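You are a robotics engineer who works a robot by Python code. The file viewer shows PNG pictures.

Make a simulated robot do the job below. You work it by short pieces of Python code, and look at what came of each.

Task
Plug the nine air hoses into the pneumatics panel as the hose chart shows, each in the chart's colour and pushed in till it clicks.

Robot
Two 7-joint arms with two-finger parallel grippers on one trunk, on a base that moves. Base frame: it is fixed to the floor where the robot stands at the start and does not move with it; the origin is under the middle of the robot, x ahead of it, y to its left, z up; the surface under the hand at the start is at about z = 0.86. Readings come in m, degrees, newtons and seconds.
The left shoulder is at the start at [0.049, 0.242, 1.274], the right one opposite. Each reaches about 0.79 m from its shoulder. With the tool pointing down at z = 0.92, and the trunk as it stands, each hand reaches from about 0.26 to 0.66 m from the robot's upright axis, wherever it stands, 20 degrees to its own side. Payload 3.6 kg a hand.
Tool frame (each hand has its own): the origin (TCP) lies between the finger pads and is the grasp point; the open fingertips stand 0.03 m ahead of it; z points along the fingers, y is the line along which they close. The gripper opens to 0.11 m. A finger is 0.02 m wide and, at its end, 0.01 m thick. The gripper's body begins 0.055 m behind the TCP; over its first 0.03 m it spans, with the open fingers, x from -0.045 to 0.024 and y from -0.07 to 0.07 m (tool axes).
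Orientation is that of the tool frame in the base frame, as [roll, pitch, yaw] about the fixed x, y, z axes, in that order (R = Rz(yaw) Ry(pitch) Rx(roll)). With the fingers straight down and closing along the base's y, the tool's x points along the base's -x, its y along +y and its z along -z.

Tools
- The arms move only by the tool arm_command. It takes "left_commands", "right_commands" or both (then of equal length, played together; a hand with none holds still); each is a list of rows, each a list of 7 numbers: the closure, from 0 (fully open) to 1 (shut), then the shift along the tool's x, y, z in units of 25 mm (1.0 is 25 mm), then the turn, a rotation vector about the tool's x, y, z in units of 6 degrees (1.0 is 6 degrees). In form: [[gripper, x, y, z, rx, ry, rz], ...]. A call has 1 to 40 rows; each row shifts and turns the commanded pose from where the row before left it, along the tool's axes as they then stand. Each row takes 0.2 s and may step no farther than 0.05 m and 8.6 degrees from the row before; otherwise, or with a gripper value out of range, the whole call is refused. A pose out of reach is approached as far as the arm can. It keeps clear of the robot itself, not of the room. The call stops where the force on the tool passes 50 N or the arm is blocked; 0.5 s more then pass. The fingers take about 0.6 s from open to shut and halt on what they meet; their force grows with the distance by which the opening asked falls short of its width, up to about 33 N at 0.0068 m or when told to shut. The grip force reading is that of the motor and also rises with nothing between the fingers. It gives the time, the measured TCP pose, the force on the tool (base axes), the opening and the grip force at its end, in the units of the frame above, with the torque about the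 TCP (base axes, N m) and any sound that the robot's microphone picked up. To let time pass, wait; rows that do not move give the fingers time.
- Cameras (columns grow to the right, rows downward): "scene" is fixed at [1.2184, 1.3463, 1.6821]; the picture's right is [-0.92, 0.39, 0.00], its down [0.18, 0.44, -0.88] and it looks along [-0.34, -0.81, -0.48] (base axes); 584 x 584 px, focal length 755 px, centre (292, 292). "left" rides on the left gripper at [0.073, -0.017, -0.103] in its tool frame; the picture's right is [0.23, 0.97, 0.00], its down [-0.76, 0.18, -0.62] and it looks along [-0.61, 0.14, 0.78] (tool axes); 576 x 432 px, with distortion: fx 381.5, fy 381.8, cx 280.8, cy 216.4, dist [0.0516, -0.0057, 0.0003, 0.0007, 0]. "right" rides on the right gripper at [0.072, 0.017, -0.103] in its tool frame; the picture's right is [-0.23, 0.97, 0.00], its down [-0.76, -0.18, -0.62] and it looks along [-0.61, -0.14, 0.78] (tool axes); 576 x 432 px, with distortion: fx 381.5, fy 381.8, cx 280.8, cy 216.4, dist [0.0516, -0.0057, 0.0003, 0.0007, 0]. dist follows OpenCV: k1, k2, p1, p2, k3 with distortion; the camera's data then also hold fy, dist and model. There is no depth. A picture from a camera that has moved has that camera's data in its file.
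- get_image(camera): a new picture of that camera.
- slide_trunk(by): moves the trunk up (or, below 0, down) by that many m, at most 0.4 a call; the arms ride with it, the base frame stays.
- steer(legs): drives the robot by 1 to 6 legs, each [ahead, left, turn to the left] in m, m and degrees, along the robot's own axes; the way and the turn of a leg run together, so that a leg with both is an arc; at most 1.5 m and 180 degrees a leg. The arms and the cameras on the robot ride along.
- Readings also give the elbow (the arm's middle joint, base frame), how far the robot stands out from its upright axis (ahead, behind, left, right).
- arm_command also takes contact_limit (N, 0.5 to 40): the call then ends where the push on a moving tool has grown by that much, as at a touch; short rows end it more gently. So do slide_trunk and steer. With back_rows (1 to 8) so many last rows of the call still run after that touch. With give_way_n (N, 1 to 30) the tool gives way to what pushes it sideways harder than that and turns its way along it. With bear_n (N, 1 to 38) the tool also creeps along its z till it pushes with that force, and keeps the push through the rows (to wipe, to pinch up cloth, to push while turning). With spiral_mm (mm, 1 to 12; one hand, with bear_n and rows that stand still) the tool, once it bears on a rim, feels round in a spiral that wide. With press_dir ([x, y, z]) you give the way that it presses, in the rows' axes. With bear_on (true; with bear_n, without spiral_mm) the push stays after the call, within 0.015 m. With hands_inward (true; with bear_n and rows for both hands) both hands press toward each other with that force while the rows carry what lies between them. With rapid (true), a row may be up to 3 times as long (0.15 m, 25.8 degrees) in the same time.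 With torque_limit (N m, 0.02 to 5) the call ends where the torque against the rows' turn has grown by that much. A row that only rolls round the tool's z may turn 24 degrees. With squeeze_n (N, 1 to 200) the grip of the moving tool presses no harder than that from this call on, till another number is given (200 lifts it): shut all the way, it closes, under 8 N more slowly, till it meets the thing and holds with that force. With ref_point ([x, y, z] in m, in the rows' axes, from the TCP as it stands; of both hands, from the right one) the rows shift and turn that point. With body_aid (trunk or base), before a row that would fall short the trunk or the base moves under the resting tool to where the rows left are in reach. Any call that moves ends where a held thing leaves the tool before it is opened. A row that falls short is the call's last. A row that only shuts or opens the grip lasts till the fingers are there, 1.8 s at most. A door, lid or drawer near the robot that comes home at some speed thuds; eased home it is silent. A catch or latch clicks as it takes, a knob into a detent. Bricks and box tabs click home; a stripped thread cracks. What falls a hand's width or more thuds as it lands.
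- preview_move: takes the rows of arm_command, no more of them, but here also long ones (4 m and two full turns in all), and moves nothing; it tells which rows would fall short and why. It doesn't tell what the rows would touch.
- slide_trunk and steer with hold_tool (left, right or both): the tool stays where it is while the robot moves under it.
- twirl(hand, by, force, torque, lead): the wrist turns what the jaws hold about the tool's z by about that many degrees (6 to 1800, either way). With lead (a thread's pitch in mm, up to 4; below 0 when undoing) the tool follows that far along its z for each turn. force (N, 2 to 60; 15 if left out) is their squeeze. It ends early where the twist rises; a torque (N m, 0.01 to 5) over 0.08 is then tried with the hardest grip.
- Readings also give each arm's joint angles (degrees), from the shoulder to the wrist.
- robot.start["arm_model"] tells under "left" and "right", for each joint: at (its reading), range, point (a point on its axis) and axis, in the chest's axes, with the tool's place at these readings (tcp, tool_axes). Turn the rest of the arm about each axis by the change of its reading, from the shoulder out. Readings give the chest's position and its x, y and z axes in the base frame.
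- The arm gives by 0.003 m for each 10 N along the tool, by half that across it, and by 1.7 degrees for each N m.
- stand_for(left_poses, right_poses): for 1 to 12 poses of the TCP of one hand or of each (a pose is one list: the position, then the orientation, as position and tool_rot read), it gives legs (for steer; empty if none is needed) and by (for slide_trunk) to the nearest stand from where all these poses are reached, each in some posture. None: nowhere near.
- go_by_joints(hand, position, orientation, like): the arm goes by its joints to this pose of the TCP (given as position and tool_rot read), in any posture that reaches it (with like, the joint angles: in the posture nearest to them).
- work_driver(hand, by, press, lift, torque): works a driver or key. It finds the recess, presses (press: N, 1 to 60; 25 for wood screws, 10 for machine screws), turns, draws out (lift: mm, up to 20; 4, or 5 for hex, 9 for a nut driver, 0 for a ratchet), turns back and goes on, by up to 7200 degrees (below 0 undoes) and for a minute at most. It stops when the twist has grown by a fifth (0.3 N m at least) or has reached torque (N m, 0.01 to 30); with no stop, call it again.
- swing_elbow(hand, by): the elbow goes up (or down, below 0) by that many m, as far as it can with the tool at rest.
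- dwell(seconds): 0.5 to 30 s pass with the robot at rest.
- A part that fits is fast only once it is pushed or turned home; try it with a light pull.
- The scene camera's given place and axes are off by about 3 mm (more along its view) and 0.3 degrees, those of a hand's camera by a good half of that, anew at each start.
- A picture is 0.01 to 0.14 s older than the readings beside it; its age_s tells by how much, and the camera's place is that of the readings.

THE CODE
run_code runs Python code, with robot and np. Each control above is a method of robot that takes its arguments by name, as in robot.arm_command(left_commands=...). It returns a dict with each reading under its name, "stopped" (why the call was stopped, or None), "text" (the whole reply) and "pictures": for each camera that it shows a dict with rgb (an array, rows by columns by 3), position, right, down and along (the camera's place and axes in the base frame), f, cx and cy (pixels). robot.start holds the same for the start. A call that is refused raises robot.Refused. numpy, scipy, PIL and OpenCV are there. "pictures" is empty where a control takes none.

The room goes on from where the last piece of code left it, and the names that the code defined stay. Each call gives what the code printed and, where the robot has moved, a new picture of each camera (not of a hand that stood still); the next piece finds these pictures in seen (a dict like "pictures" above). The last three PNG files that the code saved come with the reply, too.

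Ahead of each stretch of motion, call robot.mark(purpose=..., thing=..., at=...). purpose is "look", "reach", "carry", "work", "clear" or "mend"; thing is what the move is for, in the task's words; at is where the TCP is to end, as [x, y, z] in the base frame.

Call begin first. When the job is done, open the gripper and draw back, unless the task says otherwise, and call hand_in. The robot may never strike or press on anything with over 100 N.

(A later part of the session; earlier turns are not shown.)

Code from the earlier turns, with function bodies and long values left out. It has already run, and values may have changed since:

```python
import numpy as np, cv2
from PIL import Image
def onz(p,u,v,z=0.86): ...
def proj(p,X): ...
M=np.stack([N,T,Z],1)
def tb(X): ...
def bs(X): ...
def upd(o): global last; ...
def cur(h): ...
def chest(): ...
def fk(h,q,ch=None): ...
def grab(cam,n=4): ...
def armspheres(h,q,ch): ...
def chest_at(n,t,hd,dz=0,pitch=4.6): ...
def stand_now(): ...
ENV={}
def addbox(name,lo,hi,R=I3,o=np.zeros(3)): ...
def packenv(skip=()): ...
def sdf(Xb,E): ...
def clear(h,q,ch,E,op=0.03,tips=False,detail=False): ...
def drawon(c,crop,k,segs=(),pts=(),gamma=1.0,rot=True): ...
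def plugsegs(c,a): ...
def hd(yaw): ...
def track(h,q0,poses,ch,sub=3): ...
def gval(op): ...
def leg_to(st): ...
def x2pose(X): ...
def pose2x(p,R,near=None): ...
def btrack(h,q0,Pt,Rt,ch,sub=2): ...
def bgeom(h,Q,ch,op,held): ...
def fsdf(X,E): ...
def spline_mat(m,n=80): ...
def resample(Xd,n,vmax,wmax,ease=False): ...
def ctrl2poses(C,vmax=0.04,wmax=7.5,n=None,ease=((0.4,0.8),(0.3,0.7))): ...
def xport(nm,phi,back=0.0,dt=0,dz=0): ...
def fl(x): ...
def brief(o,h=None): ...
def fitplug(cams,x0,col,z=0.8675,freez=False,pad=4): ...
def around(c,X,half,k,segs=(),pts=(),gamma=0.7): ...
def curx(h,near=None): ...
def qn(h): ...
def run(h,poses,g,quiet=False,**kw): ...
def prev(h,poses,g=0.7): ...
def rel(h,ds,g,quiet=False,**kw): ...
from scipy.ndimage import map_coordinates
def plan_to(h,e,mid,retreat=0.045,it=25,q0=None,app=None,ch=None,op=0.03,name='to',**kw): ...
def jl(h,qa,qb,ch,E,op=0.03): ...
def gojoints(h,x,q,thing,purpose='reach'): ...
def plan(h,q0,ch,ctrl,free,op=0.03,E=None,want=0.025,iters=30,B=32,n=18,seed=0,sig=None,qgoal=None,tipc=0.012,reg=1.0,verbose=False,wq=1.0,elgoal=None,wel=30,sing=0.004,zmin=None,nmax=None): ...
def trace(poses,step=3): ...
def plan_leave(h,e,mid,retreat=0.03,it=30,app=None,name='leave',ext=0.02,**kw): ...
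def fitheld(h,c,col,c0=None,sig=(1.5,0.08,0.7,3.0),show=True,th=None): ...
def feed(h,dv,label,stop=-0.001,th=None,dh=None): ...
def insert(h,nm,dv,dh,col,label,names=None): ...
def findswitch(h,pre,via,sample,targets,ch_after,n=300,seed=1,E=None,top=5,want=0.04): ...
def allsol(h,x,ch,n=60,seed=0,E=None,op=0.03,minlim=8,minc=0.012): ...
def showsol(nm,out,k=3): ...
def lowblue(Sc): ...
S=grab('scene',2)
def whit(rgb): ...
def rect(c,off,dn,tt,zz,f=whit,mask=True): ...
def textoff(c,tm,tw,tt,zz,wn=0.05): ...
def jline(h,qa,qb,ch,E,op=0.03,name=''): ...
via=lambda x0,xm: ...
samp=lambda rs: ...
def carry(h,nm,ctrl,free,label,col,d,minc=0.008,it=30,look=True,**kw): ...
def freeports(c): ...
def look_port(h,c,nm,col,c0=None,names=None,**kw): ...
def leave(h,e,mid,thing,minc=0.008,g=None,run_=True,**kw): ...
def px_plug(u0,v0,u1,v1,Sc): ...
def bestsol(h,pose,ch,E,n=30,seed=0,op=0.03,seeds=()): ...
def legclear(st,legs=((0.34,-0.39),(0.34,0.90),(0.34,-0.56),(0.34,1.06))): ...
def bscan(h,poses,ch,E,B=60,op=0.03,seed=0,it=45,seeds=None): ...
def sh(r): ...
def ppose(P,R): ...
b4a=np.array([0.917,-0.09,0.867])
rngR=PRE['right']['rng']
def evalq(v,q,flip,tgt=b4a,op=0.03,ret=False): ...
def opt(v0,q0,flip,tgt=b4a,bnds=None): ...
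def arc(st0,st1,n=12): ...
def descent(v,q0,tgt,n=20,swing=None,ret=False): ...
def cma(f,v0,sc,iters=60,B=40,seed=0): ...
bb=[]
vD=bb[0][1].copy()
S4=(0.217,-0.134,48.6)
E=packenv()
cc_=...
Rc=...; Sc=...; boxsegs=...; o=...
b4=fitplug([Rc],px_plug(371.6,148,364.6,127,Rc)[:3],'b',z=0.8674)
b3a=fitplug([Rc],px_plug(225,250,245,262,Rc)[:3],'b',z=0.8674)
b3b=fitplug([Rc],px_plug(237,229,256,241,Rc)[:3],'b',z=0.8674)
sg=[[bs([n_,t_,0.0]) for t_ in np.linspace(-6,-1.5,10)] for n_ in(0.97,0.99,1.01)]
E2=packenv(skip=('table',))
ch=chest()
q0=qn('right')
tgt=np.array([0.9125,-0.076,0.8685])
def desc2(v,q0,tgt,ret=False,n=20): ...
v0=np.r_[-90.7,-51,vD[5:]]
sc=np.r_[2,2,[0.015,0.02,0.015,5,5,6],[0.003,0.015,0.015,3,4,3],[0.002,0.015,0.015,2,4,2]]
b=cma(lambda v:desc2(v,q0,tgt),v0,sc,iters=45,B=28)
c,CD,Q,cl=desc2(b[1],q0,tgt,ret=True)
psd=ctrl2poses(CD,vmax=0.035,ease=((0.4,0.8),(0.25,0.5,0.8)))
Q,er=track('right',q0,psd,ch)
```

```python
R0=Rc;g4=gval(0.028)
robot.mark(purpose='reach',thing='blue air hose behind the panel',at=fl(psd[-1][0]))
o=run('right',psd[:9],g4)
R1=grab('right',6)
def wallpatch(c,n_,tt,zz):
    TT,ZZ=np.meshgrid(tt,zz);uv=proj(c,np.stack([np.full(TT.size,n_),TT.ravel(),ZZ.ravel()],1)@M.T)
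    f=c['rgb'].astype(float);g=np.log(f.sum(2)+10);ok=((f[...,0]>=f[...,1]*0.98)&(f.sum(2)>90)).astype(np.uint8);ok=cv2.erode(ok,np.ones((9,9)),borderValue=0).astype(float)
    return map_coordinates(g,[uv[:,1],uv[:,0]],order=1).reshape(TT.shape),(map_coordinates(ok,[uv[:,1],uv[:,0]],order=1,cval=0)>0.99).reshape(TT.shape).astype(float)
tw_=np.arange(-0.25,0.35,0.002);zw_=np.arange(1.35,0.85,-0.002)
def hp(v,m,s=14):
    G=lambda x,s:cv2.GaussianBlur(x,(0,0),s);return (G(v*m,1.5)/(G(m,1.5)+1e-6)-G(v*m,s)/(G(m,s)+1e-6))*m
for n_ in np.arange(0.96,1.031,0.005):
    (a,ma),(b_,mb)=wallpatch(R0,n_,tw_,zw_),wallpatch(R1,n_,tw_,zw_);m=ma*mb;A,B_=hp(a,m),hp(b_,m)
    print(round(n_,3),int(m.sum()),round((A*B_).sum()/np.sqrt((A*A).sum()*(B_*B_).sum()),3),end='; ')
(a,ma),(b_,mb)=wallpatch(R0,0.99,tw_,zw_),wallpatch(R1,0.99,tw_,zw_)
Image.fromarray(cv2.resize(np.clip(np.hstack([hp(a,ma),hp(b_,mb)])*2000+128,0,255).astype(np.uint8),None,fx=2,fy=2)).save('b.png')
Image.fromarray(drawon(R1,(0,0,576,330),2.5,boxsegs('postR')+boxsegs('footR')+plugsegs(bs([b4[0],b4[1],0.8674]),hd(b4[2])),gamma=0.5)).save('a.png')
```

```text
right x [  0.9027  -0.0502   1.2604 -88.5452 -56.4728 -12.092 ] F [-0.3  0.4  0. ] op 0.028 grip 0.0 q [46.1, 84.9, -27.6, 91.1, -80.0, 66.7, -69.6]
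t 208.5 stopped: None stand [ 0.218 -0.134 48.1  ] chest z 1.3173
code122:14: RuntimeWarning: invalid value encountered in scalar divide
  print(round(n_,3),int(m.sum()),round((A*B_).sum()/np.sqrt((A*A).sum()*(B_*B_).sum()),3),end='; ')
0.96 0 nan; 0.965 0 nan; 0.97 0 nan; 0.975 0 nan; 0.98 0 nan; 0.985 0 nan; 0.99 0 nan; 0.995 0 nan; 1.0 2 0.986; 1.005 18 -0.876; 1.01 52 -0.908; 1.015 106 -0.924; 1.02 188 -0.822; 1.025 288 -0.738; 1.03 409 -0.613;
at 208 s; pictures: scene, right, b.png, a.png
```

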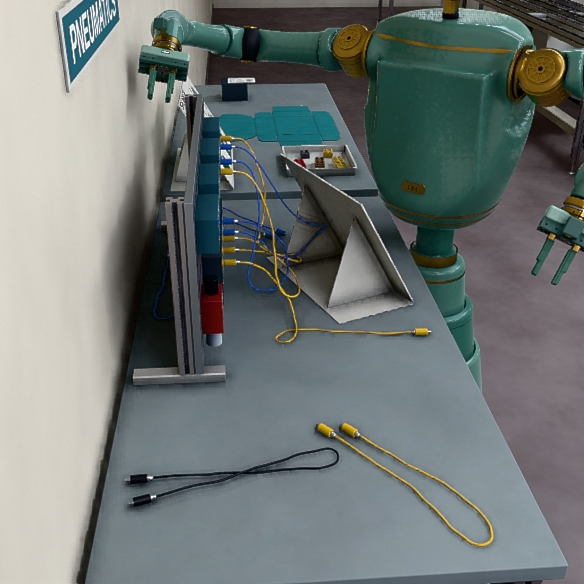

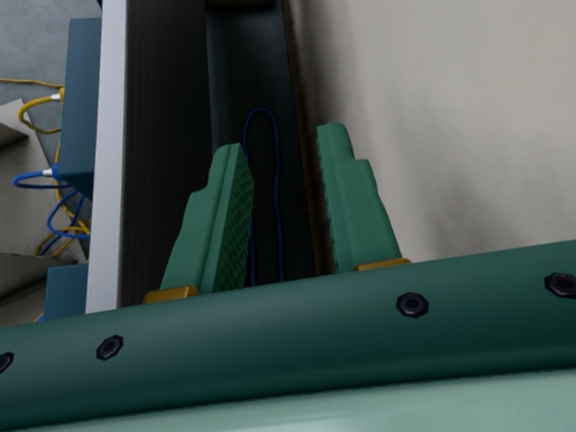

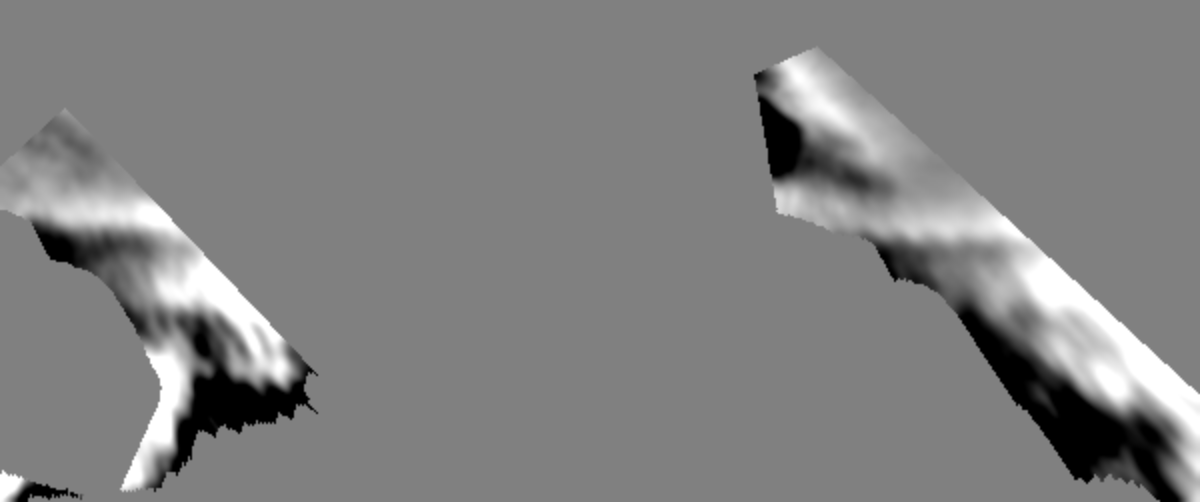

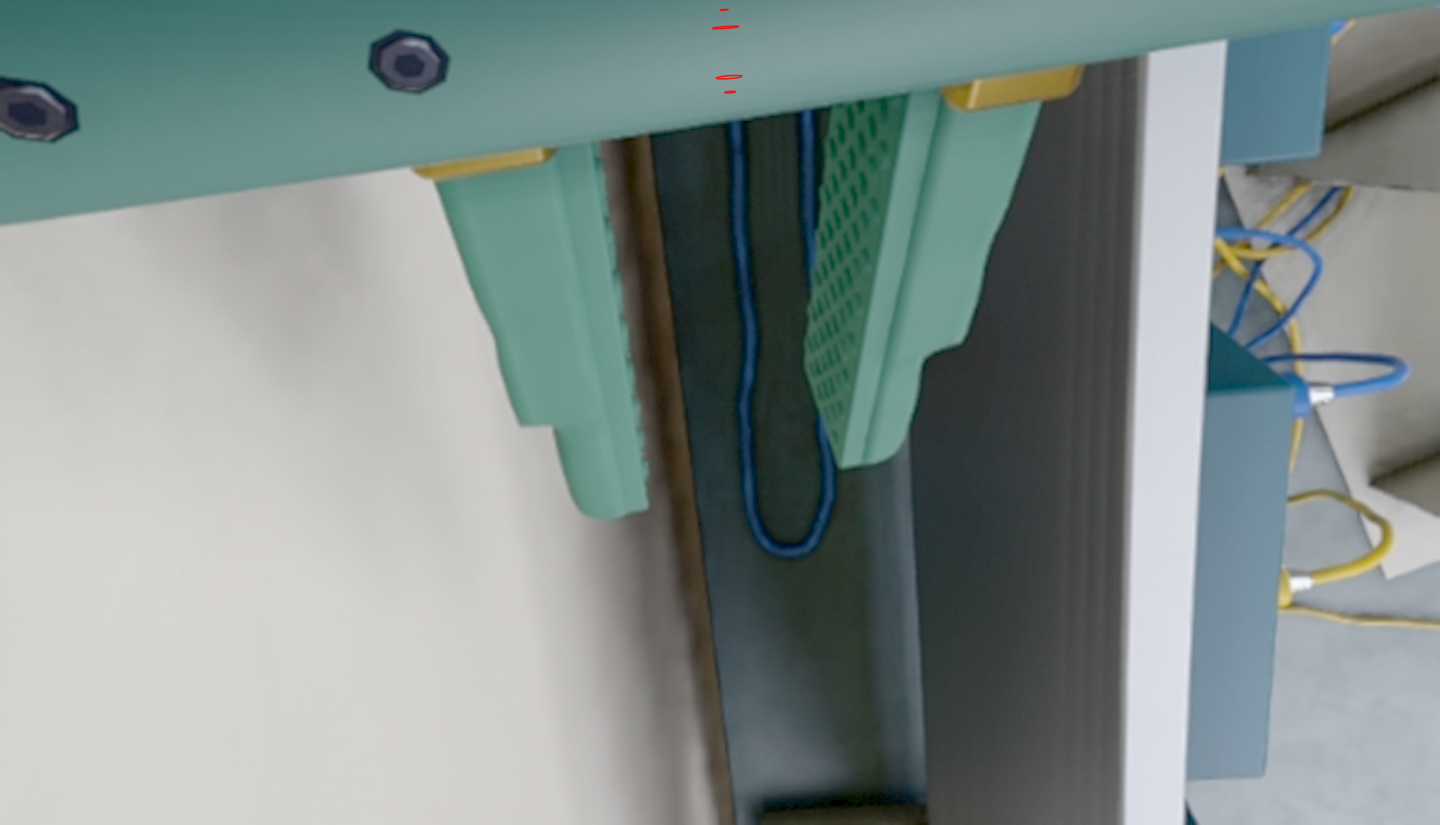

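```python
c0,c1=tb(R0['position']),tb(R1['position']);print(c0,c1)
k0=(c0[2]-1.126)/(0.99-c0[0]);k1=(c1[2]-1.11)/(0.99-c1[0]);nw=0.99+(1.11-1.126)/(k1-k0);print('wall',nw)
rest=psd[9:19];Q,er=track('right',qn('right'),psd[9:],chest());print([clear('right',q,chest(),E2,0.03,detail=True) for q in Q],Q[-1].round(0))
if nw>0.978:
    rest=rest[:-1]+[x2pose((pose2x(*rest[-2])+pose2x(*rest[-1])*2)/3),rest[-1]]
    o=run('right',rest,g4)
    R2=grab('right',6);b4n=fitplug([R2],b4[:3],'b',z=0.8674);print(b4n)
    Image.fromarray(drawon(R2,(0,0,576,330),2.5,plugsegs(bs([b4n[0],b4n[1],0.8674]),hd(b4n[2])),gamma=0.5)).save('a.png')
    Sc=grab('scene',3);Image.fromarray(drawon(Sc,(110,20,330,260),4,gamma=0.7,rot=False)).save('b.png')
```

```text
[ 0.7877 -0.3137  1.5017] [ 0.8925 -0.1225  1.3946]
wall 0.9749337446342108
[(0.0231, 'wall', 'rail'), (0.0196, 'plate', 'rail'), (0.0185, 'wall', 'rail'), (0.0182, 'wall', 'rail'), (0.0183, 'wall', 'rail'), (0.0186, 'wall', 'rail'), (0.0184, 'wall', 'rail'), (0.0177, 'wall', 'rail'), (0.0164, 'wall', 'rail'), (0.0147, 'wall', 'rail'), (0.0133, 'wall', 'rail'), (0.0119, 'postR', 'arm4'), (0.0095, 'plate', 'arm7')] [  32.   49.  -37.   33.  -62.   71. -128.]
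at 208 s; pictures: none, as the robot has not moved
```

```python
o=run('right',psd[9:13],g4)
R2=grab('right',8)
tw_=np.arange(-0.15,0.35,0.0015);zw_=np.arange(1.3,0.87,-0.0015)
for s_ in (6,14):
    out=[]
    for n_ in np.arange(0.962,1.021,0.003):
        (a,ma),(b_,mb)=wallpatch(R1,n_,tw_,zw_),wallpatch(R2,n_,tw_,zw_);m=ma*mb;A,B_=hp(a,m,s_),hp(b_,m,s_);w=cv2.erode(m,np.ones((s_*2+1,)*2))
        out.append((round(n_,3),int(w.sum()),round((A*B_*w).sum()/np.sqrt((A*A*w).sum()*(B_*B_*w).sum()+1e-12),2)))
    print([(float(a),b,float(c)) for a,b,c in out])
(a,ma),(b_,mb)=wallpatch(R1,0.985,tw_,zw_),wallpatch(R2,0.985,tw_,zw_)
Image.fromarray(cv2.resize(np.clip(np.hstack([hp(a,ma,8),hp(b_,mb,8)])*5000+128,0,255).astype(np.uint8),None,fx=2,fy=2)).save('b.png')
Sc=grab('scene',3);Image.fromarray(drawon(Sc,(110,20,330,260),4,gamma=0.7,rot=False)).save('a.png')
```

```text
right x [  0.8978  -0.0633   1.125  -84.42   -59.4202   1.1706] F [ 0.5  0.3 -1. ] op 0.028 grip 0.0 q [30.7, 79.6, -31.0, 79.0, -60.5, 66.2, -90.6]
t 209.8 stopped: None stand [ 0.218 -0.134 48.1  ] chest z 1.3173
[(0.962, 0, 0.0), (0.965, 0, 0.0), (0.968, 0, 0.0), (0.971, 0, 0.0), (0.974, 0, 0.0), (0.977, 0, 0.0), (0.98, 0, 0.0), (0.983, 0, 0.0), (0.986, 0, 0.0), (0.989, 6, -0.65), (0.992, 70, 0.81), (0.995, 62, 0.9), (0.998, 61, 0.94), (1.001, 89, 0.96), (1.004, 186, 0.96), (1.007, 317, 0.93), (1.01, 410, 0.8), (1.013, 523, 0.69), (1.016, 670, 0.67), (1.019, 864, 0.68)]
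[(0.962, 0, 0.0), (0.965, 0, 0.0), (0.968, 0, 0.0), (0.971, 0, 0.0), (0.974, 0, 0.0), (0.977, 0, 0.0), (0.98, 0, 0.0), (0.983, 0, 0.0), (0.986, 0, 0.0), (0.989, 0, 0.0), (0.992, 0, 0.0), (0.995, 0, 0.0), (0.998, 0, 0.0), (1.001, 0, 0.0), (1.004, 0, 0.0), (1.007, 0, 0.0), (1.01, 0, 0.0), (1.013, 0, 0.0), (1.016, 0, 0.0), (1.019, 0, 0.0)]
at 210 s; pictures: scene, right, b.png, a.png
```

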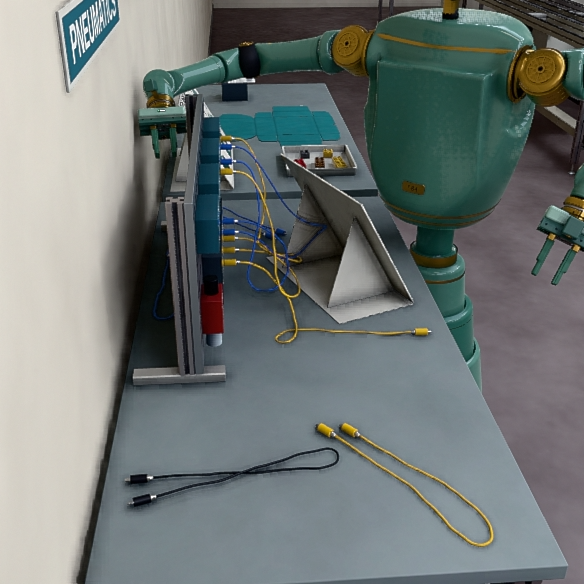

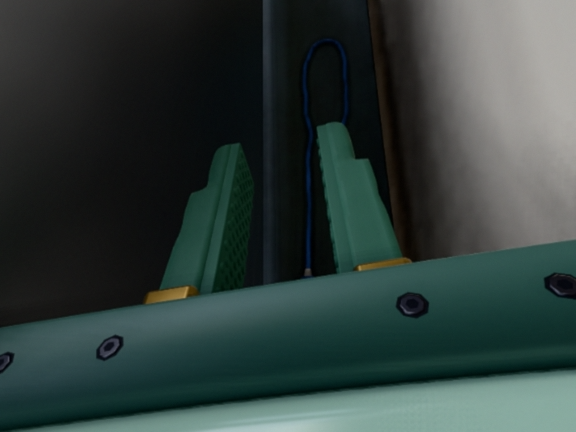

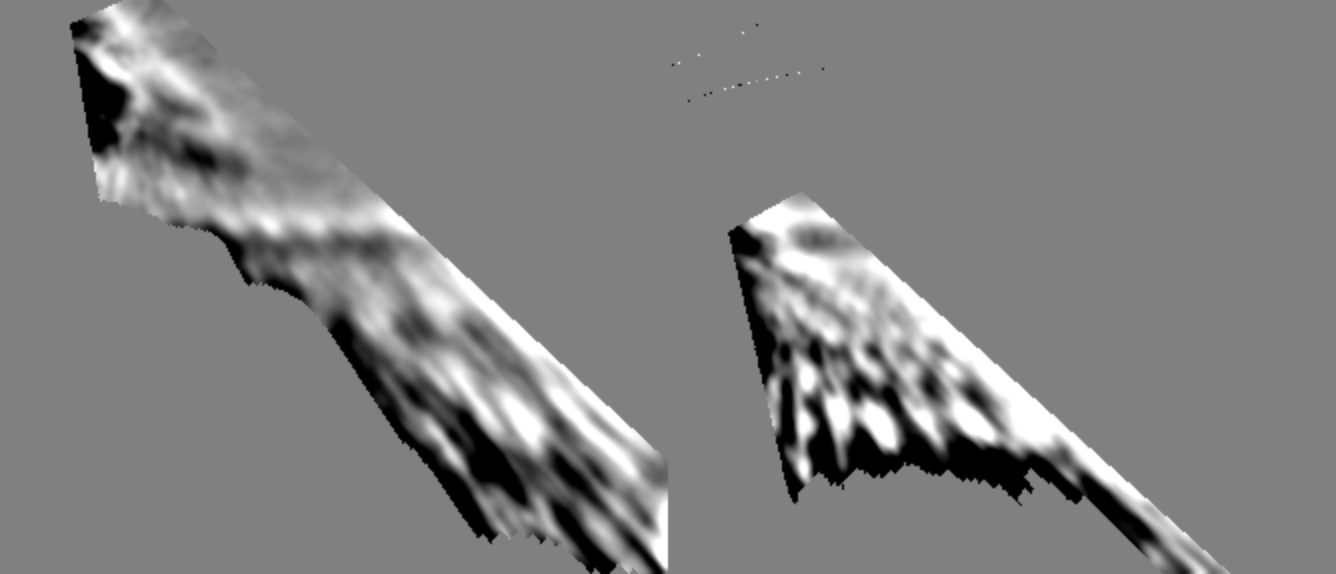

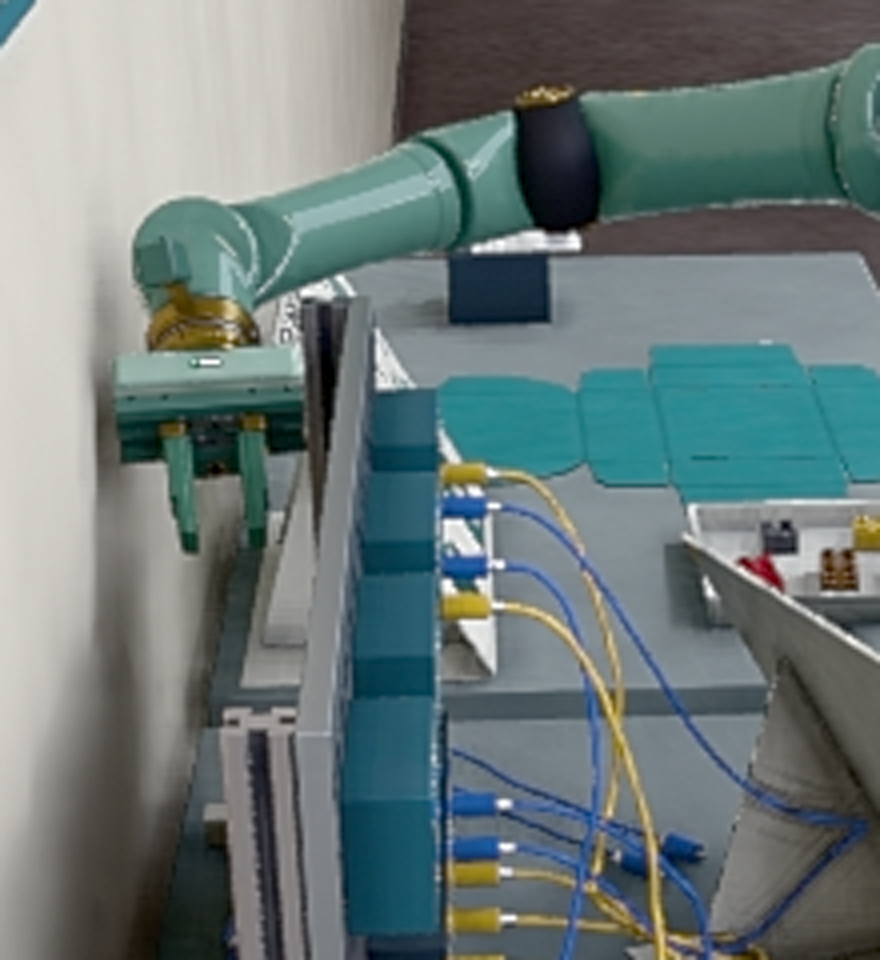

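```python
rest=psd[13:19];rest=rest[:-1]+[x2pose((pose2x(*rest[-2])+pose2x(*rest[-1])*2.5)/3.5),rest[-1]]
o=run('right',rest,g4)
R3=grab('right',8);b4n=fitplug([R3],b4[:3],'b',z=0.8674);print(b4n)
Image.fromarray(drawon(R3,(0,0,576,330),2.5,plugsegs(bs([b4n[0],b4n[1],0.8674]),hd(b4n[2])),gamma=0.5)).save('a.png')
Sc=grab('scene',3);Image.fromarray(drawon(Sc,(110,60,330,300),4,gamma=0.7,rot=False)).save('b.png')
print(clear('right',qn('right'),chest(),E2,0.03,detail=True))
```

```text
right x [  0.9082  -0.0749   0.9211 -87.3876 -58.9281   1.3943] F [-0.3  0.6  0.1] op 0.028 grip 0.1 q [26.5, 57.5, -34.5, 50.2, -60.5, 66.8, -116.3]
t 211.7 stopped: None stand [ 0.218 -0.134 48.1  ] chest z 1.3173
[  0.9118  -0.0776 -91.6574   0.8674]
(0.014, 'wall', 'rail')
at 212 s; pictures: scene, right, a.png, b.png
```

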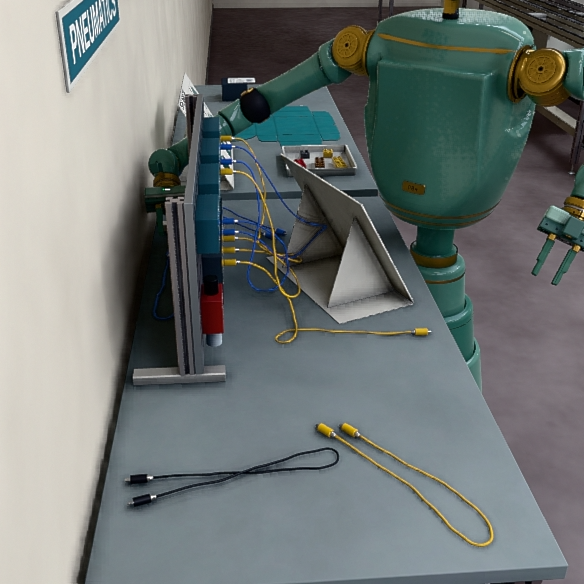

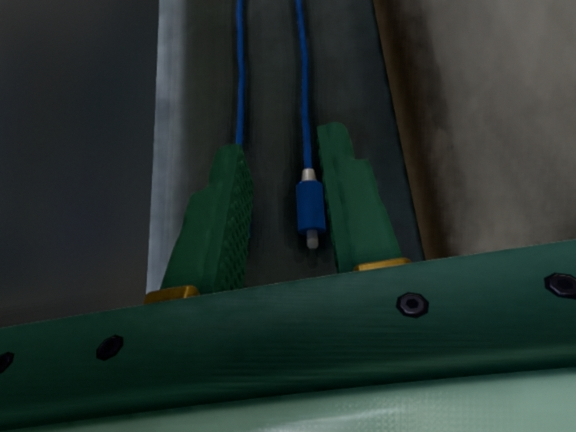

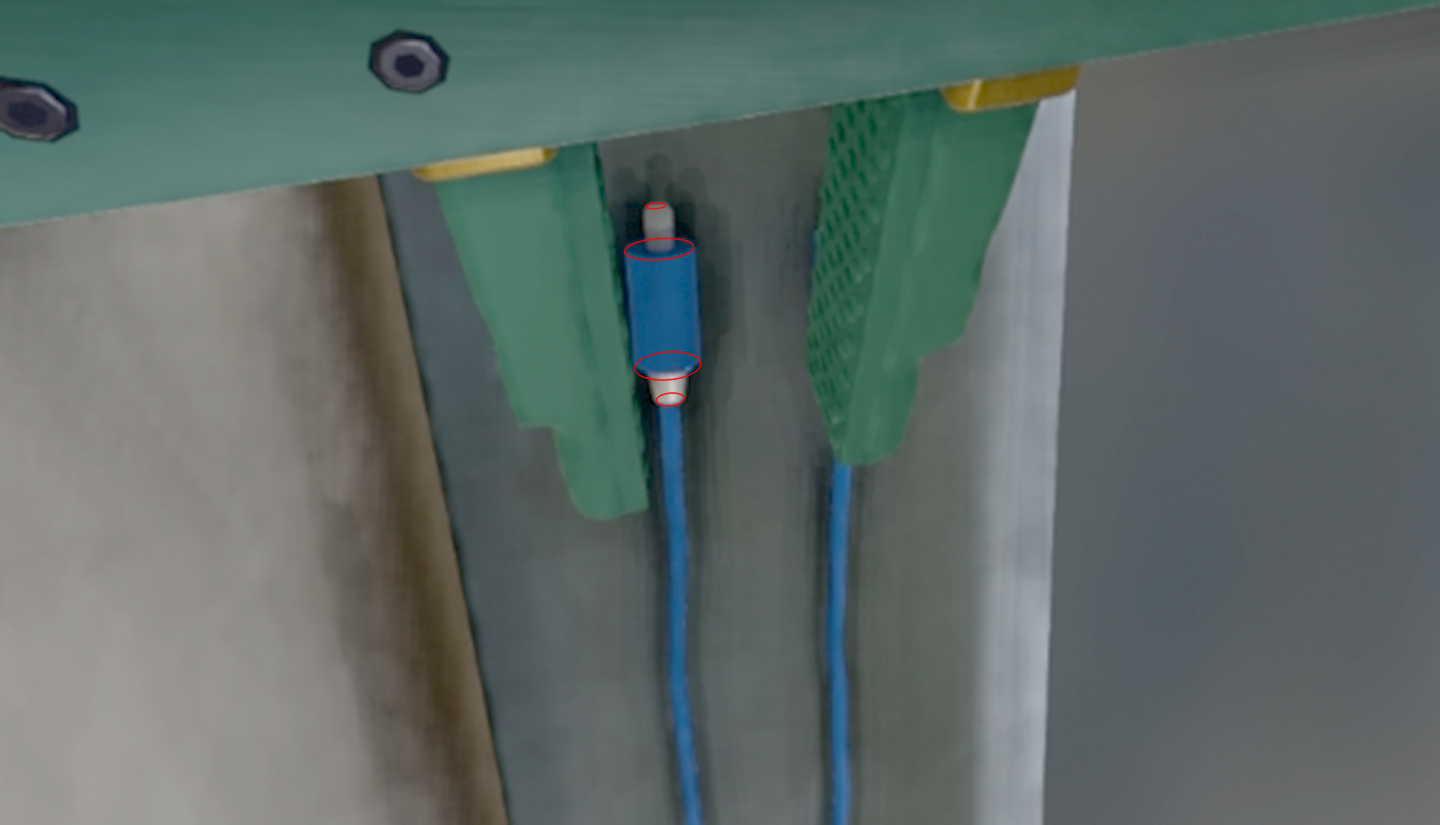

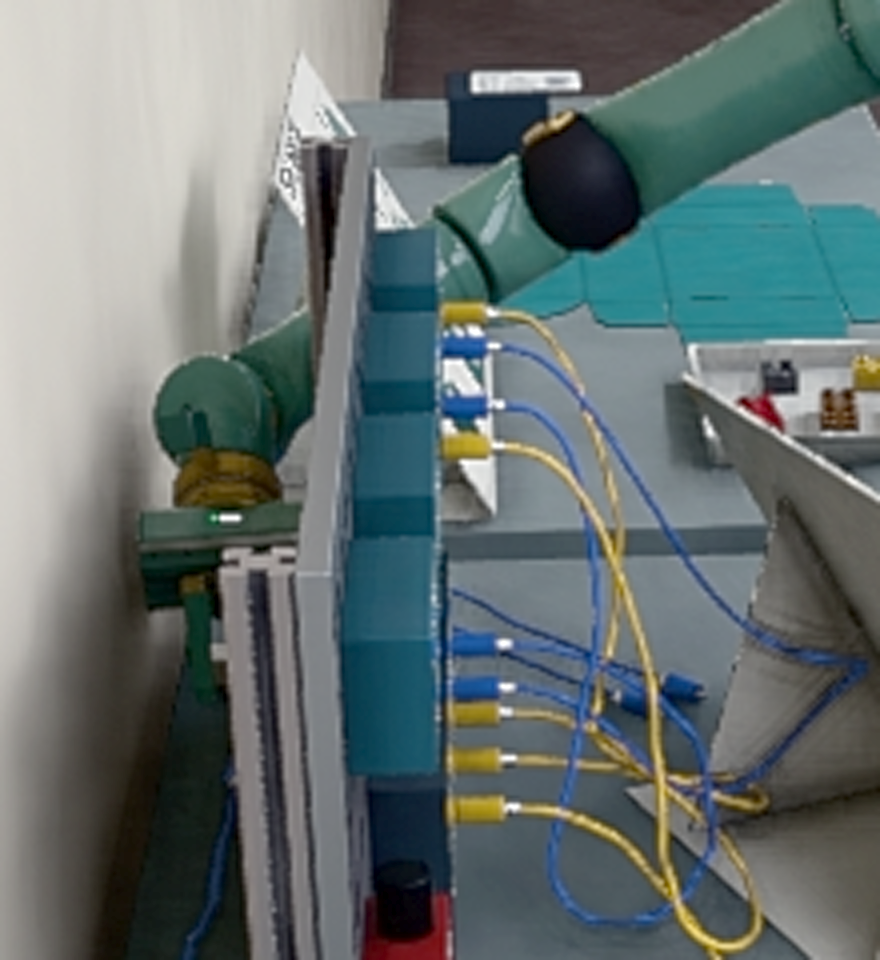

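```python
xg=np.array([0.9125,-0.0768,0.8695,-89.3,-57,0]);x=curx('right',near=-90)
ps=ctrl2poses(np.array([x,xg+[0,0,0.025,0,0,0],xg]),vmax=0.014,ease=((0.7,),(0.3,0.6)))
Q,er=track('right',qn('right'),ps,chest());print([clear('right',q,chest(),E2,0.03,detail=True) for q in Q],Q[-1].round(0))
robot.mark(purpose='reach',thing='blue air hose behind the panel',at=fl(ps[-1][0]))
o=run('right',ps,g4,contact_limit=10)
if not o['stopped']:
    o=upd(robot.arm_command(right_commands=[[1,0,0,0,0,0,0]]));brief(o,'right')
R4=grab('right',6);Image.fromarray(drawon(R4,(130,30,450,300),4,gamma=0.5)).save('a.png')
```

```text
[(0.0132, 'wall', 'rail'), (0.0132, 'wall', 'rail'), (0.0132, 'wall', 'rail'), (0.0115, 'postR', 'arm4'), (0.0106, 'postR', 'arm4'), (0.0101, 'postR', 'arm4')] [  30.   50.  -36.   36.  -63.   68. -124.]
right x [  0.9159  -0.0848   0.8713 -89.537  -57.4006  -0.2155] F [ 0.2 -0.   0.4] op 0.028 grip 0.1 q [30.7, 49.9, -36.0, 34.8, -62.5, 69.2, -125.7]
t 214.3 stopped: None stand [ 0.218 -0.134 48.1  ] chest z 1.3182
  >> the right forearm leant on something, up to 37 N
  >> hardest press of base, trunk or arm so far: 35 N
right x [  0.9162  -0.0864   0.8692 -89.6522 -56.7032  -0.4941] F [0.8 1.1 0.8] op 0.012 grip 33.4 q [30.3, 50.3, -36.0, 35.9, -62.6, 68.2, -124.8]
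t 214.8 stopped: None stand [ 0.218 -0.134 48.1  ] chest z 1.3173
  >> the right forearm leant on something, up to 42 N
  >> hardest press of base, trunk or arm so far: 41 N
at 215 s; hardest press of base, trunk or arm so far: 41 N; pictures: scene, right, left, a.png
```

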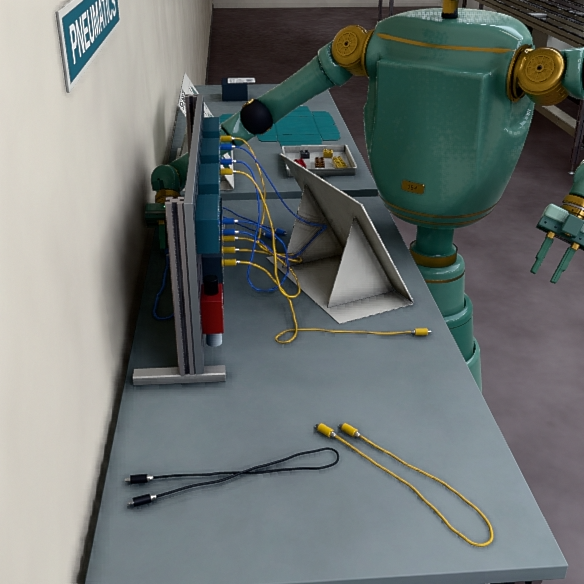

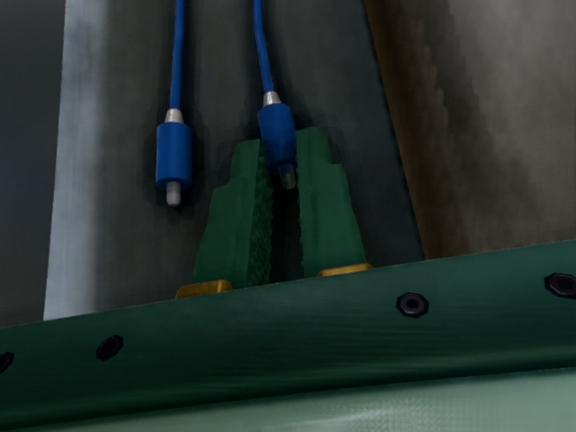

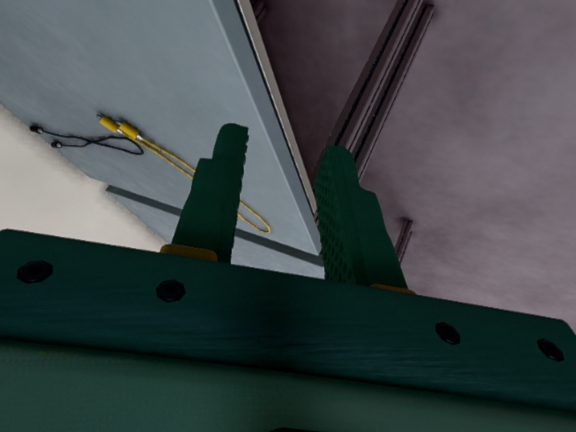

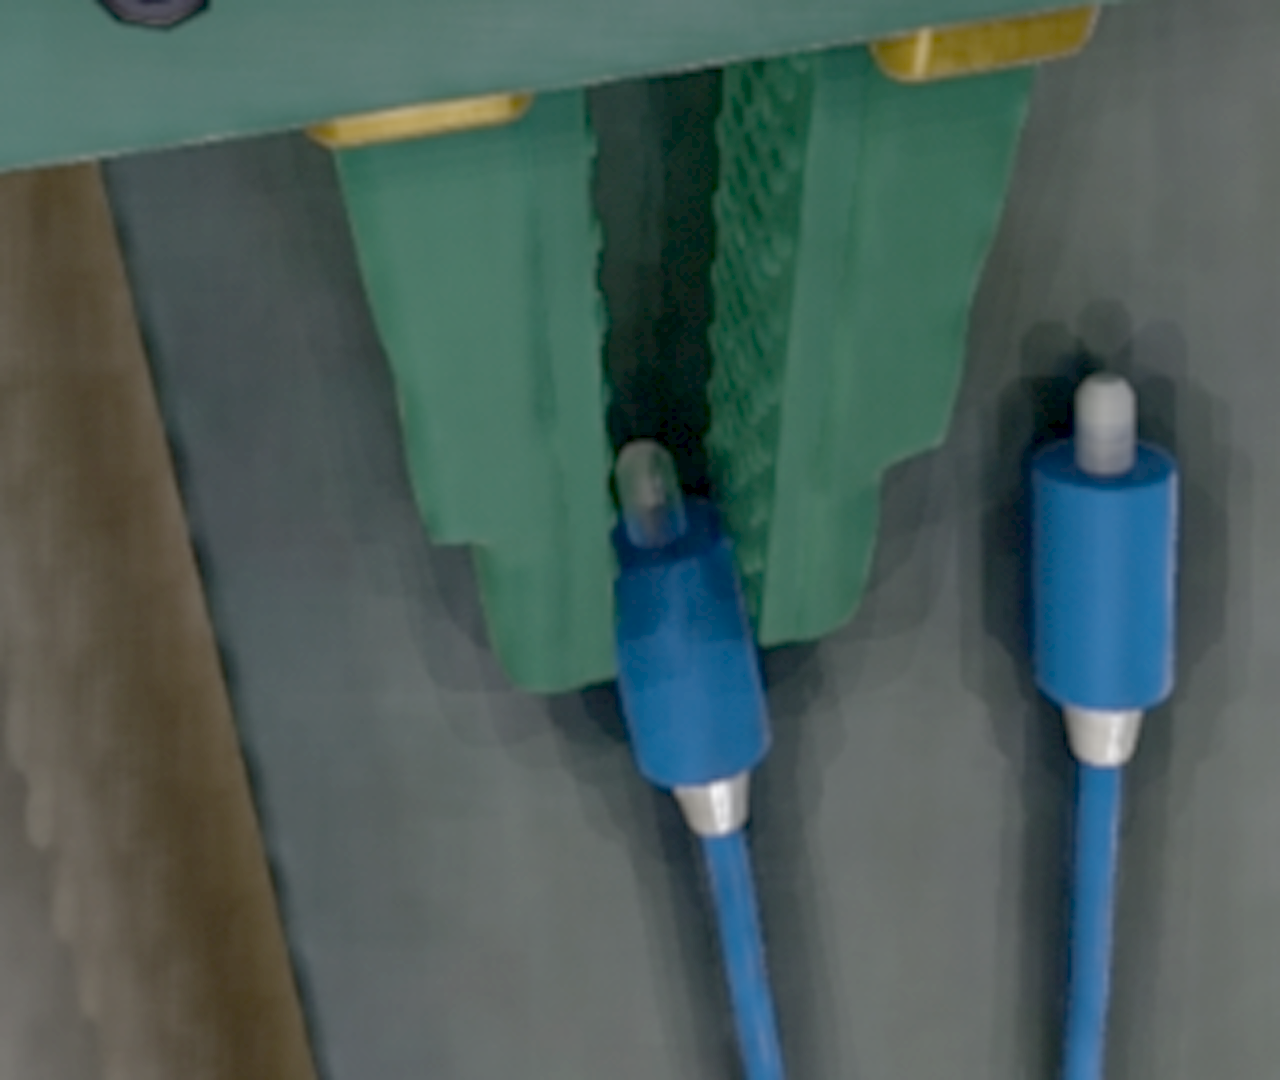

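```python
print([l for l in o['text'].split('\n') if not l.startswith(('left_',))])
def armcl(h,q,ch,E):
    C,rr=armspheres(h,q,ch);d_=sdf(C,E)-rr[None];return d_.min(0)[:12].round(3)
Ep=packenv(skip=('table','wall','wallsign','sign'))
print('contact',armcl('right',qn('right'),chest(),Ep))
print('row18  ',armcl('right',np.array([26.5,57.5,-34.5,50.2,-60.5,66.8,-116.3]),chest(),Ep))
print('row12  ',armcl('right',np.array([30.7,79.6,-31.0,79.0,-60.5,66.2,-90.6]),chest(),Ep))
print(tb(armspheres('right',qn('right'),chest())[0].T).T.round(3) if False else (armspheres('right',qn('right'),chest())[0]@M).round(3)[:12])
S2=grab('scene',4)
a=S2['rgb'][330:400,125:240].astype(np.float32).mean(2);b_=Sc['rgb'][330:400,125:240].astype(np.float32).mean(2);print('panel foot shift px',cv2.phaseCorrelate(a,b_))
a=S2['rgb'][110:200,195:225].astype(np.float32).mean(2);b_=grab0=S['rgb'][110:200,195:225].astype(np.float32).mean(2);print(cv2.phaseCorrelate(a,b_))
Image.fromarray(np.hstack([drawon(S,(130,80,260,400),3,gamma=0.7,rot=False),drawon(S2,(130,80,260,400),3,gamma=0.7,rot=False)])).save('b.png')
```

```text
['time: 214.8', 'right_position: [0.8362, -0.3906, 0.8857]', 'right_tool_rot: [179.1, -56.7, 73.0]', 'right_contact_force: [1.1, 0.8, 0.8]', 'right_mean force: [0.28, 0.16, 0.03]', 'right_torque: [0.01, 0.03, -0.05]', 'right_opening: 0.012', 'right_grip_force: 33.4', 'right_joint angles: [30.3, 50.3, -36.0, 35.9, -62.6, 68.2, -124.8]', 'right_elbow: [0.5404, -0.5266, 1.1368]', "right joints allow a turn about the tool's z of: [310.0, -50.0]", 'the right forearm leant on something, up to 42 N', 'trunk travel left (down, up): [-0.431, 0.332]', 'robot x, y, heading: [0.1653, -0.1948, 30.0]', 'stands out: [0.515, 0.32, 0.615, 0.67]', 'chest position: [0.182, -0.1907, 1.3173]', 'chest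 axes: [[0.8612, 0.5055, -0.0531], [-0.5061, 0.8625, 0.0031], [0.0474, 0.0242, 0.9986]]', 'hardest press of base, trunk or arm so far: 41 N']
contact [0.022 0.019 0.019 0.018 0.016 0.025 0.018 0.018 0.02  0.029 0.064 0.097]
row18   [0.023 0.019 0.02  0.02  0.02  0.03  0.023 0.028 0.034 0.045 0.08  0.119]
row12   [0.024 0.019 0.02  0.023 0.029 0.042 0.032 0.044 0.064 0.079 0.119 0.163]
[[ 0.917 -0.206  0.949]
 [ 0.917 -0.223  0.96 ]
 [ 0.917 -0.248  0.976]
 [ 0.917 -0.269  0.99 ]
 [ 0.9   -0.297  0.978]
 [ 0.888 -0.317  0.97 ]
 [ 0.856 -0.317  1.001]
 [ 0.825 -0.317  1.031]
 [ 0.794 -0.316  1.062]
 [ 0.759 -0.321  1.084]
 [ 0.717 -0.327  1.111]
 [ 0.676 -0.333  1.137]]
panel foot shift px ((0.0033181693602344353, 0.053324595365126015), 0.9815725157658259)
((0.027092853320498378, 0.21101070527009114), 0.6245096824787281)
at 215 s; hardest press of base, trunk or arm so far: 41 N; pictures: b.png
```

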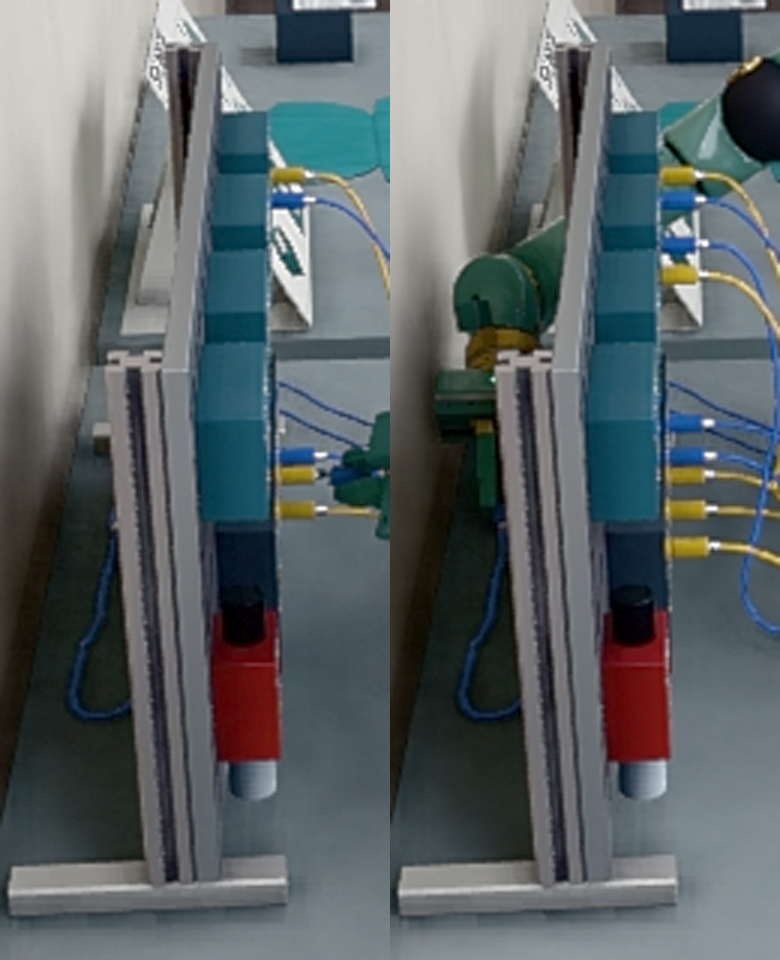

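```python
robot.mark(purpose='carry',thing='blue air hose from behind the panel',at=fl(cur('right')[0]+bs([0,-0.016,0.05])))
o=rel('right',[[-0.001,-0.014,0.008],[0,-0.002,0.02],[-0.001,0.001,0.028]],1)
print([l for l in o['text'].split('\n') if not l.startswith(('left_','right_'))])
print(armcl('right',qn('right'),chest(),Ep),clear('right',qn('right'),chest(),E2,0.013,detail=True))
```

```text
right x [  0.9087  -0.0902   0.9244 -89.1366 -57.3006  -0.2161] F [ 0.4  0.6 -1.1] op 0.012 grip 33.3 q [21.4, 61.0, -32.2, 55.7, -58.3, 61.7, -113.6]
t 215.9 stopped: None stand [ 0.217 -0.134 48.1  ] chest z 1.3181
  >> the right forearm leant on something, up to 36 N
  >> hardest press of base, trunk or arm so far: 41 N
['time: 215.9', "right joints allow a turn about the tool's z of: [300.0, -60.0]", 'the right forearm leant on something, up to 36 N', 'trunk travel left (down, up): [-0.431, 0.332]', 'robot x, y, heading: [0.1652, -0.1946, 30.0]', 'stands out: [0.506, 0.32, 0.62, 0.672]', 'chest position: [0.1811, -0.186, 1.3181]', 'chest axes: [[0.8608, 0.5059, -0.0559], [-0.5067, 0.8621, -0.0007], [0.0478, 0.0289, 0.9984]]', 'hardest press of base, trunk or arm so far: 41 N']
[0.013 0.012 0.012 0.014 0.022 0.036 0.035 0.042 0.05  0.062 0.097 0.135] (0.0065, 'postR', 'body')
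at 216 s; hardest press of base, trunk or arm so far: 41 N; pictures: scene, right, left
```

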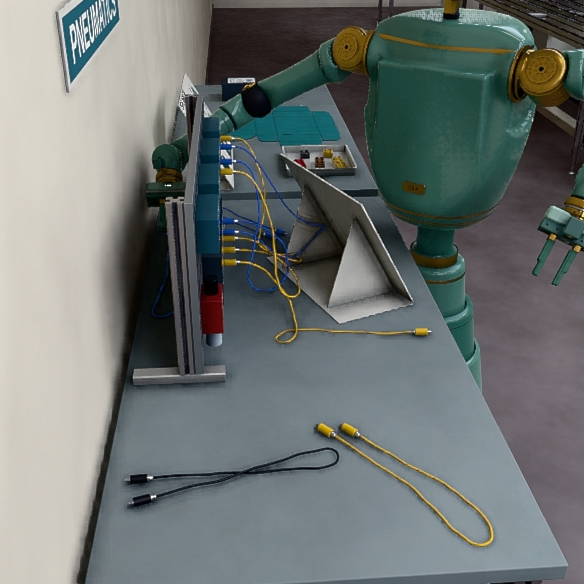

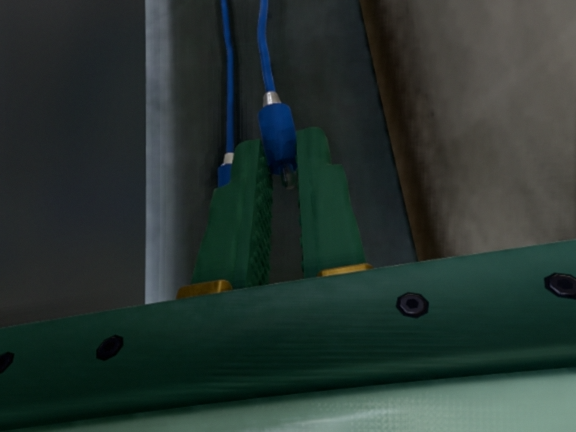

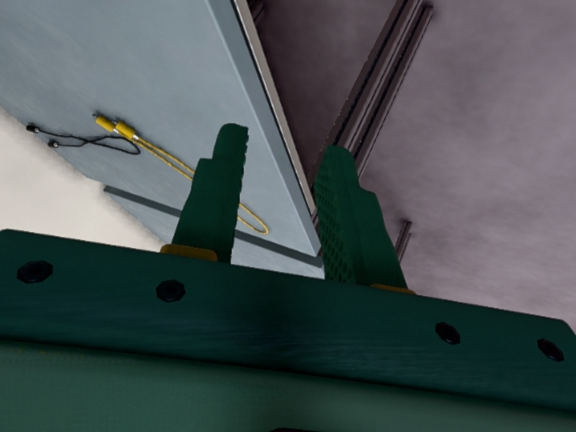

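```python
_bg=bgeom;_as=armspheres
DR=np.zeros(17);DR[6:10]=[0.015,0.018,0.018,0.008]
def bgeom(h,Q,ch,op,held):
    G,rr,p,R=_bg(h,Q,ch,op,held);rr=rr.copy();rr[-15:]+=DR[:15];return G,rr,p,R
def armspheres(h,q,ch):
    C,r_=_as(h,q,ch);return C,r_+DR
addbox('rodR',[0.78,-0.25,1.135],[0.802,-0.21,1.16])
E2=packenv(skip=('table',));E=packenv()
for st in ((0.21,0.39,-8),(0.21,0.42,-5),(0.2,0.45,5),(0.2,0.5,20)):
    c_=chest_at(*st,dz=0.044,pitch=3.2);print(st)
    for P in ((0.49,0.50),(0.58,0.48)):
        L_=[(y,t_) for y in(-150,-120,-90,-60) for t_ in(-30,-50)]
        r=bscan('right',[x2pose([*P,0.872,y,t_,0]) for y,t_ in L_],c_,E2,B=30)[0];print('   ',P,L_[r[6]],sh(r))
```

```text
(0.21, 0.39, -8)
    (0.49, 0.5) (-60, -30) q=[92, -20, -143, 84, 153, -20, 110] m=3 c=0.024 b=0.066 e=0.000 #6
    (0.58, 0.48) (-60, -30) q=[86, -15, -138, 63, 162, -41, 102] m=2 c=0.032 b=0.115 e=0.000 #6
(0.21, 0.42, -5)
    (0.49, 0.5) (-60, -30) q=[93, -13, -144, 91, 146, -15, 112] m=3 c=0.033 b=0.070 e=0.000 #6
    (0.58, 0.48) (-60, -30) q=[86, -4, -133, 73, -52, 38, -91] m=14 c=0.036 b=0.151 e=0.000 #6
(0.2, 0.45, 5)
    (0.49, 0.5) (-60, -30) q=[83, 15, -129, 102, -101, 30, -39] m=18 c=0.018 b=0.084 e=0.000 #6
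    (0.58, 0.48) (-60, -30) q=[83, 17, -125, 86, 126, -38, 123] m=22 c=0.038 b=0.167 e=0.000 #6
(0.2, 0.5, 20)
    (0.49, 0.5) (-60, -30) q=[77, 43, -127, 119, -128, 32, -23] m=20 c=0.032 b=0.093 e=0.000 #6
    (0.58, 0.48) (-60, -30) q=[76, 49, -118, 105, -96, 38, -64] m=29 c=0.046 b=0.179 e=0.000 #6
at 216 s; hardest press of base, trunk or arm so far: 41 N; pictures: none, as the robot has not moved
```

```python
L_=[(P,y,t_) for P in((0.54,0.48),(0.6,0.47)) for y in(-90,-65,-40) for t_ in(-15,-35)]
lay=[x2pose([*P,0.872,y,t_,0]) for P,y,t_ in L_]
for st in ((0.215,0.36,0),(0.215,0.39,-3),(0.215,0.37,6),(0.215,0.41,2),(0.215,0.43,-6),(0.215,0.45,-12)):
    c_=chest_at(*st,dz=0.044,pitch=3.2);print(st)
    r=bscan('right',lay,c_,E2,B=25)[0];print('   R',L_[r[6]],sh(r))
    for nm,x in (('V1B',xport('V1B',45)),('V2A',xport('V2A',45))):
        print('   L',nm,sh(bscan('left',[x2pose(x)],c_,E2,B=50,seeds=[[65,0,-90,65,35,-45,120]])[0]))
```

```text
(0.215, 0.36, 0)
   R ((0.6, 0.47), -40, -15) q=[83, -13, -127, 61, -80, 58, -92] m=10 c=0.044 b=0.117 e=0.000 #10
   L V1B q=[58, 4, -86, 71, 33, -38, 113] m=27 c=0.017 b=0.126 e=0.000 #0
   L V2A q=[65, -6, -90, 64, 38, -41, 119] m=17 c=0.017 b=0.117 e=0.000 #0
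(0.215, 0.39, -3)
   R ((0.6, 0.47), -40, -15) q=[81, -10, -123, 64, -87, 62, -93] m=13 c=0.044 b=0.126 e=0.000 #10
   L V1B q=[61, 3, -92, 69, 30, -38, 123] m=26 c=0.017 b=0.131 e=0.000 #0
   L V2A q=[65, -8, -90, 60, 37, -42, 121] m=15 c=0.017 b=0.110 e=0.000 #0
(0.215, 0.37, 6)
   R ((0.6, 0.47), -40, -15) q=[79, 0, -116, 72, 116, -63, 131] m=23 c=0.054 b=0.142 e=0.000 #10
   L V1B q=[60, -6, -90, 60, 38, -32, 106] m=17 c=0.017 b=0.107 e=0.000 #0
   L V2A q=[64, -17, -90, 52, 43, -36, 107] m=6 c=0.017 b=0.075 e=0.000 #0
(0.215, 0.41, 2)
   R ((0.54, 0.48), -40, -15) q=[81, 2, -120, 87, 107, -58, 141] m=25 c=0.039 b=0.090 e=0.000 #4
   L V1B q=[60, -9, -90, 57, 34, -34, 112] m=14 c=0.017 b=0.098 e=0.000 #0
   L V2A q=[65, -21, -91, 44, 42, -35, 110] m=2 c=0.015 b=0.063 e=0.003 #0
(0.215, 0.43, -6)
   R ((0.6, 0.47), -40, -15) q=[79, -5, -118, 68, -96, 66, -95] m=18 c=0.033 b=0.139 e=0.000 #10
   L V1B q=[70, -3, -106, 64, 28, -35, 142] m=20 c=0.017 b=0.138 e=0.000 #0
   L V2A q=[66, -13, -90, 52, 36, -41, 122] m=10 c=0.017 b=0.093 e=0.000 #0
(0.215, 0.45, -12)
   R ((0.6, 0.47), -65, -15) q=[90, -14, -137, 72, -68, 42, -71] m=9 c=0.053 b=0.122 e=0.000 #8
   L V1B q=[56, 3, -81, 67, 25, -45, 124] m=26 c=0.017 b=0.130 e=0.000 #0
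   L V2A q=[67, -9, -90, 56, 34, -44, 129] m=14 c=0.017 b=0.112 e=0.000 #0
at 216 s; hardest press of base, trunk or arm so far: 41 N; pictures: none, as the robot has not moved
```

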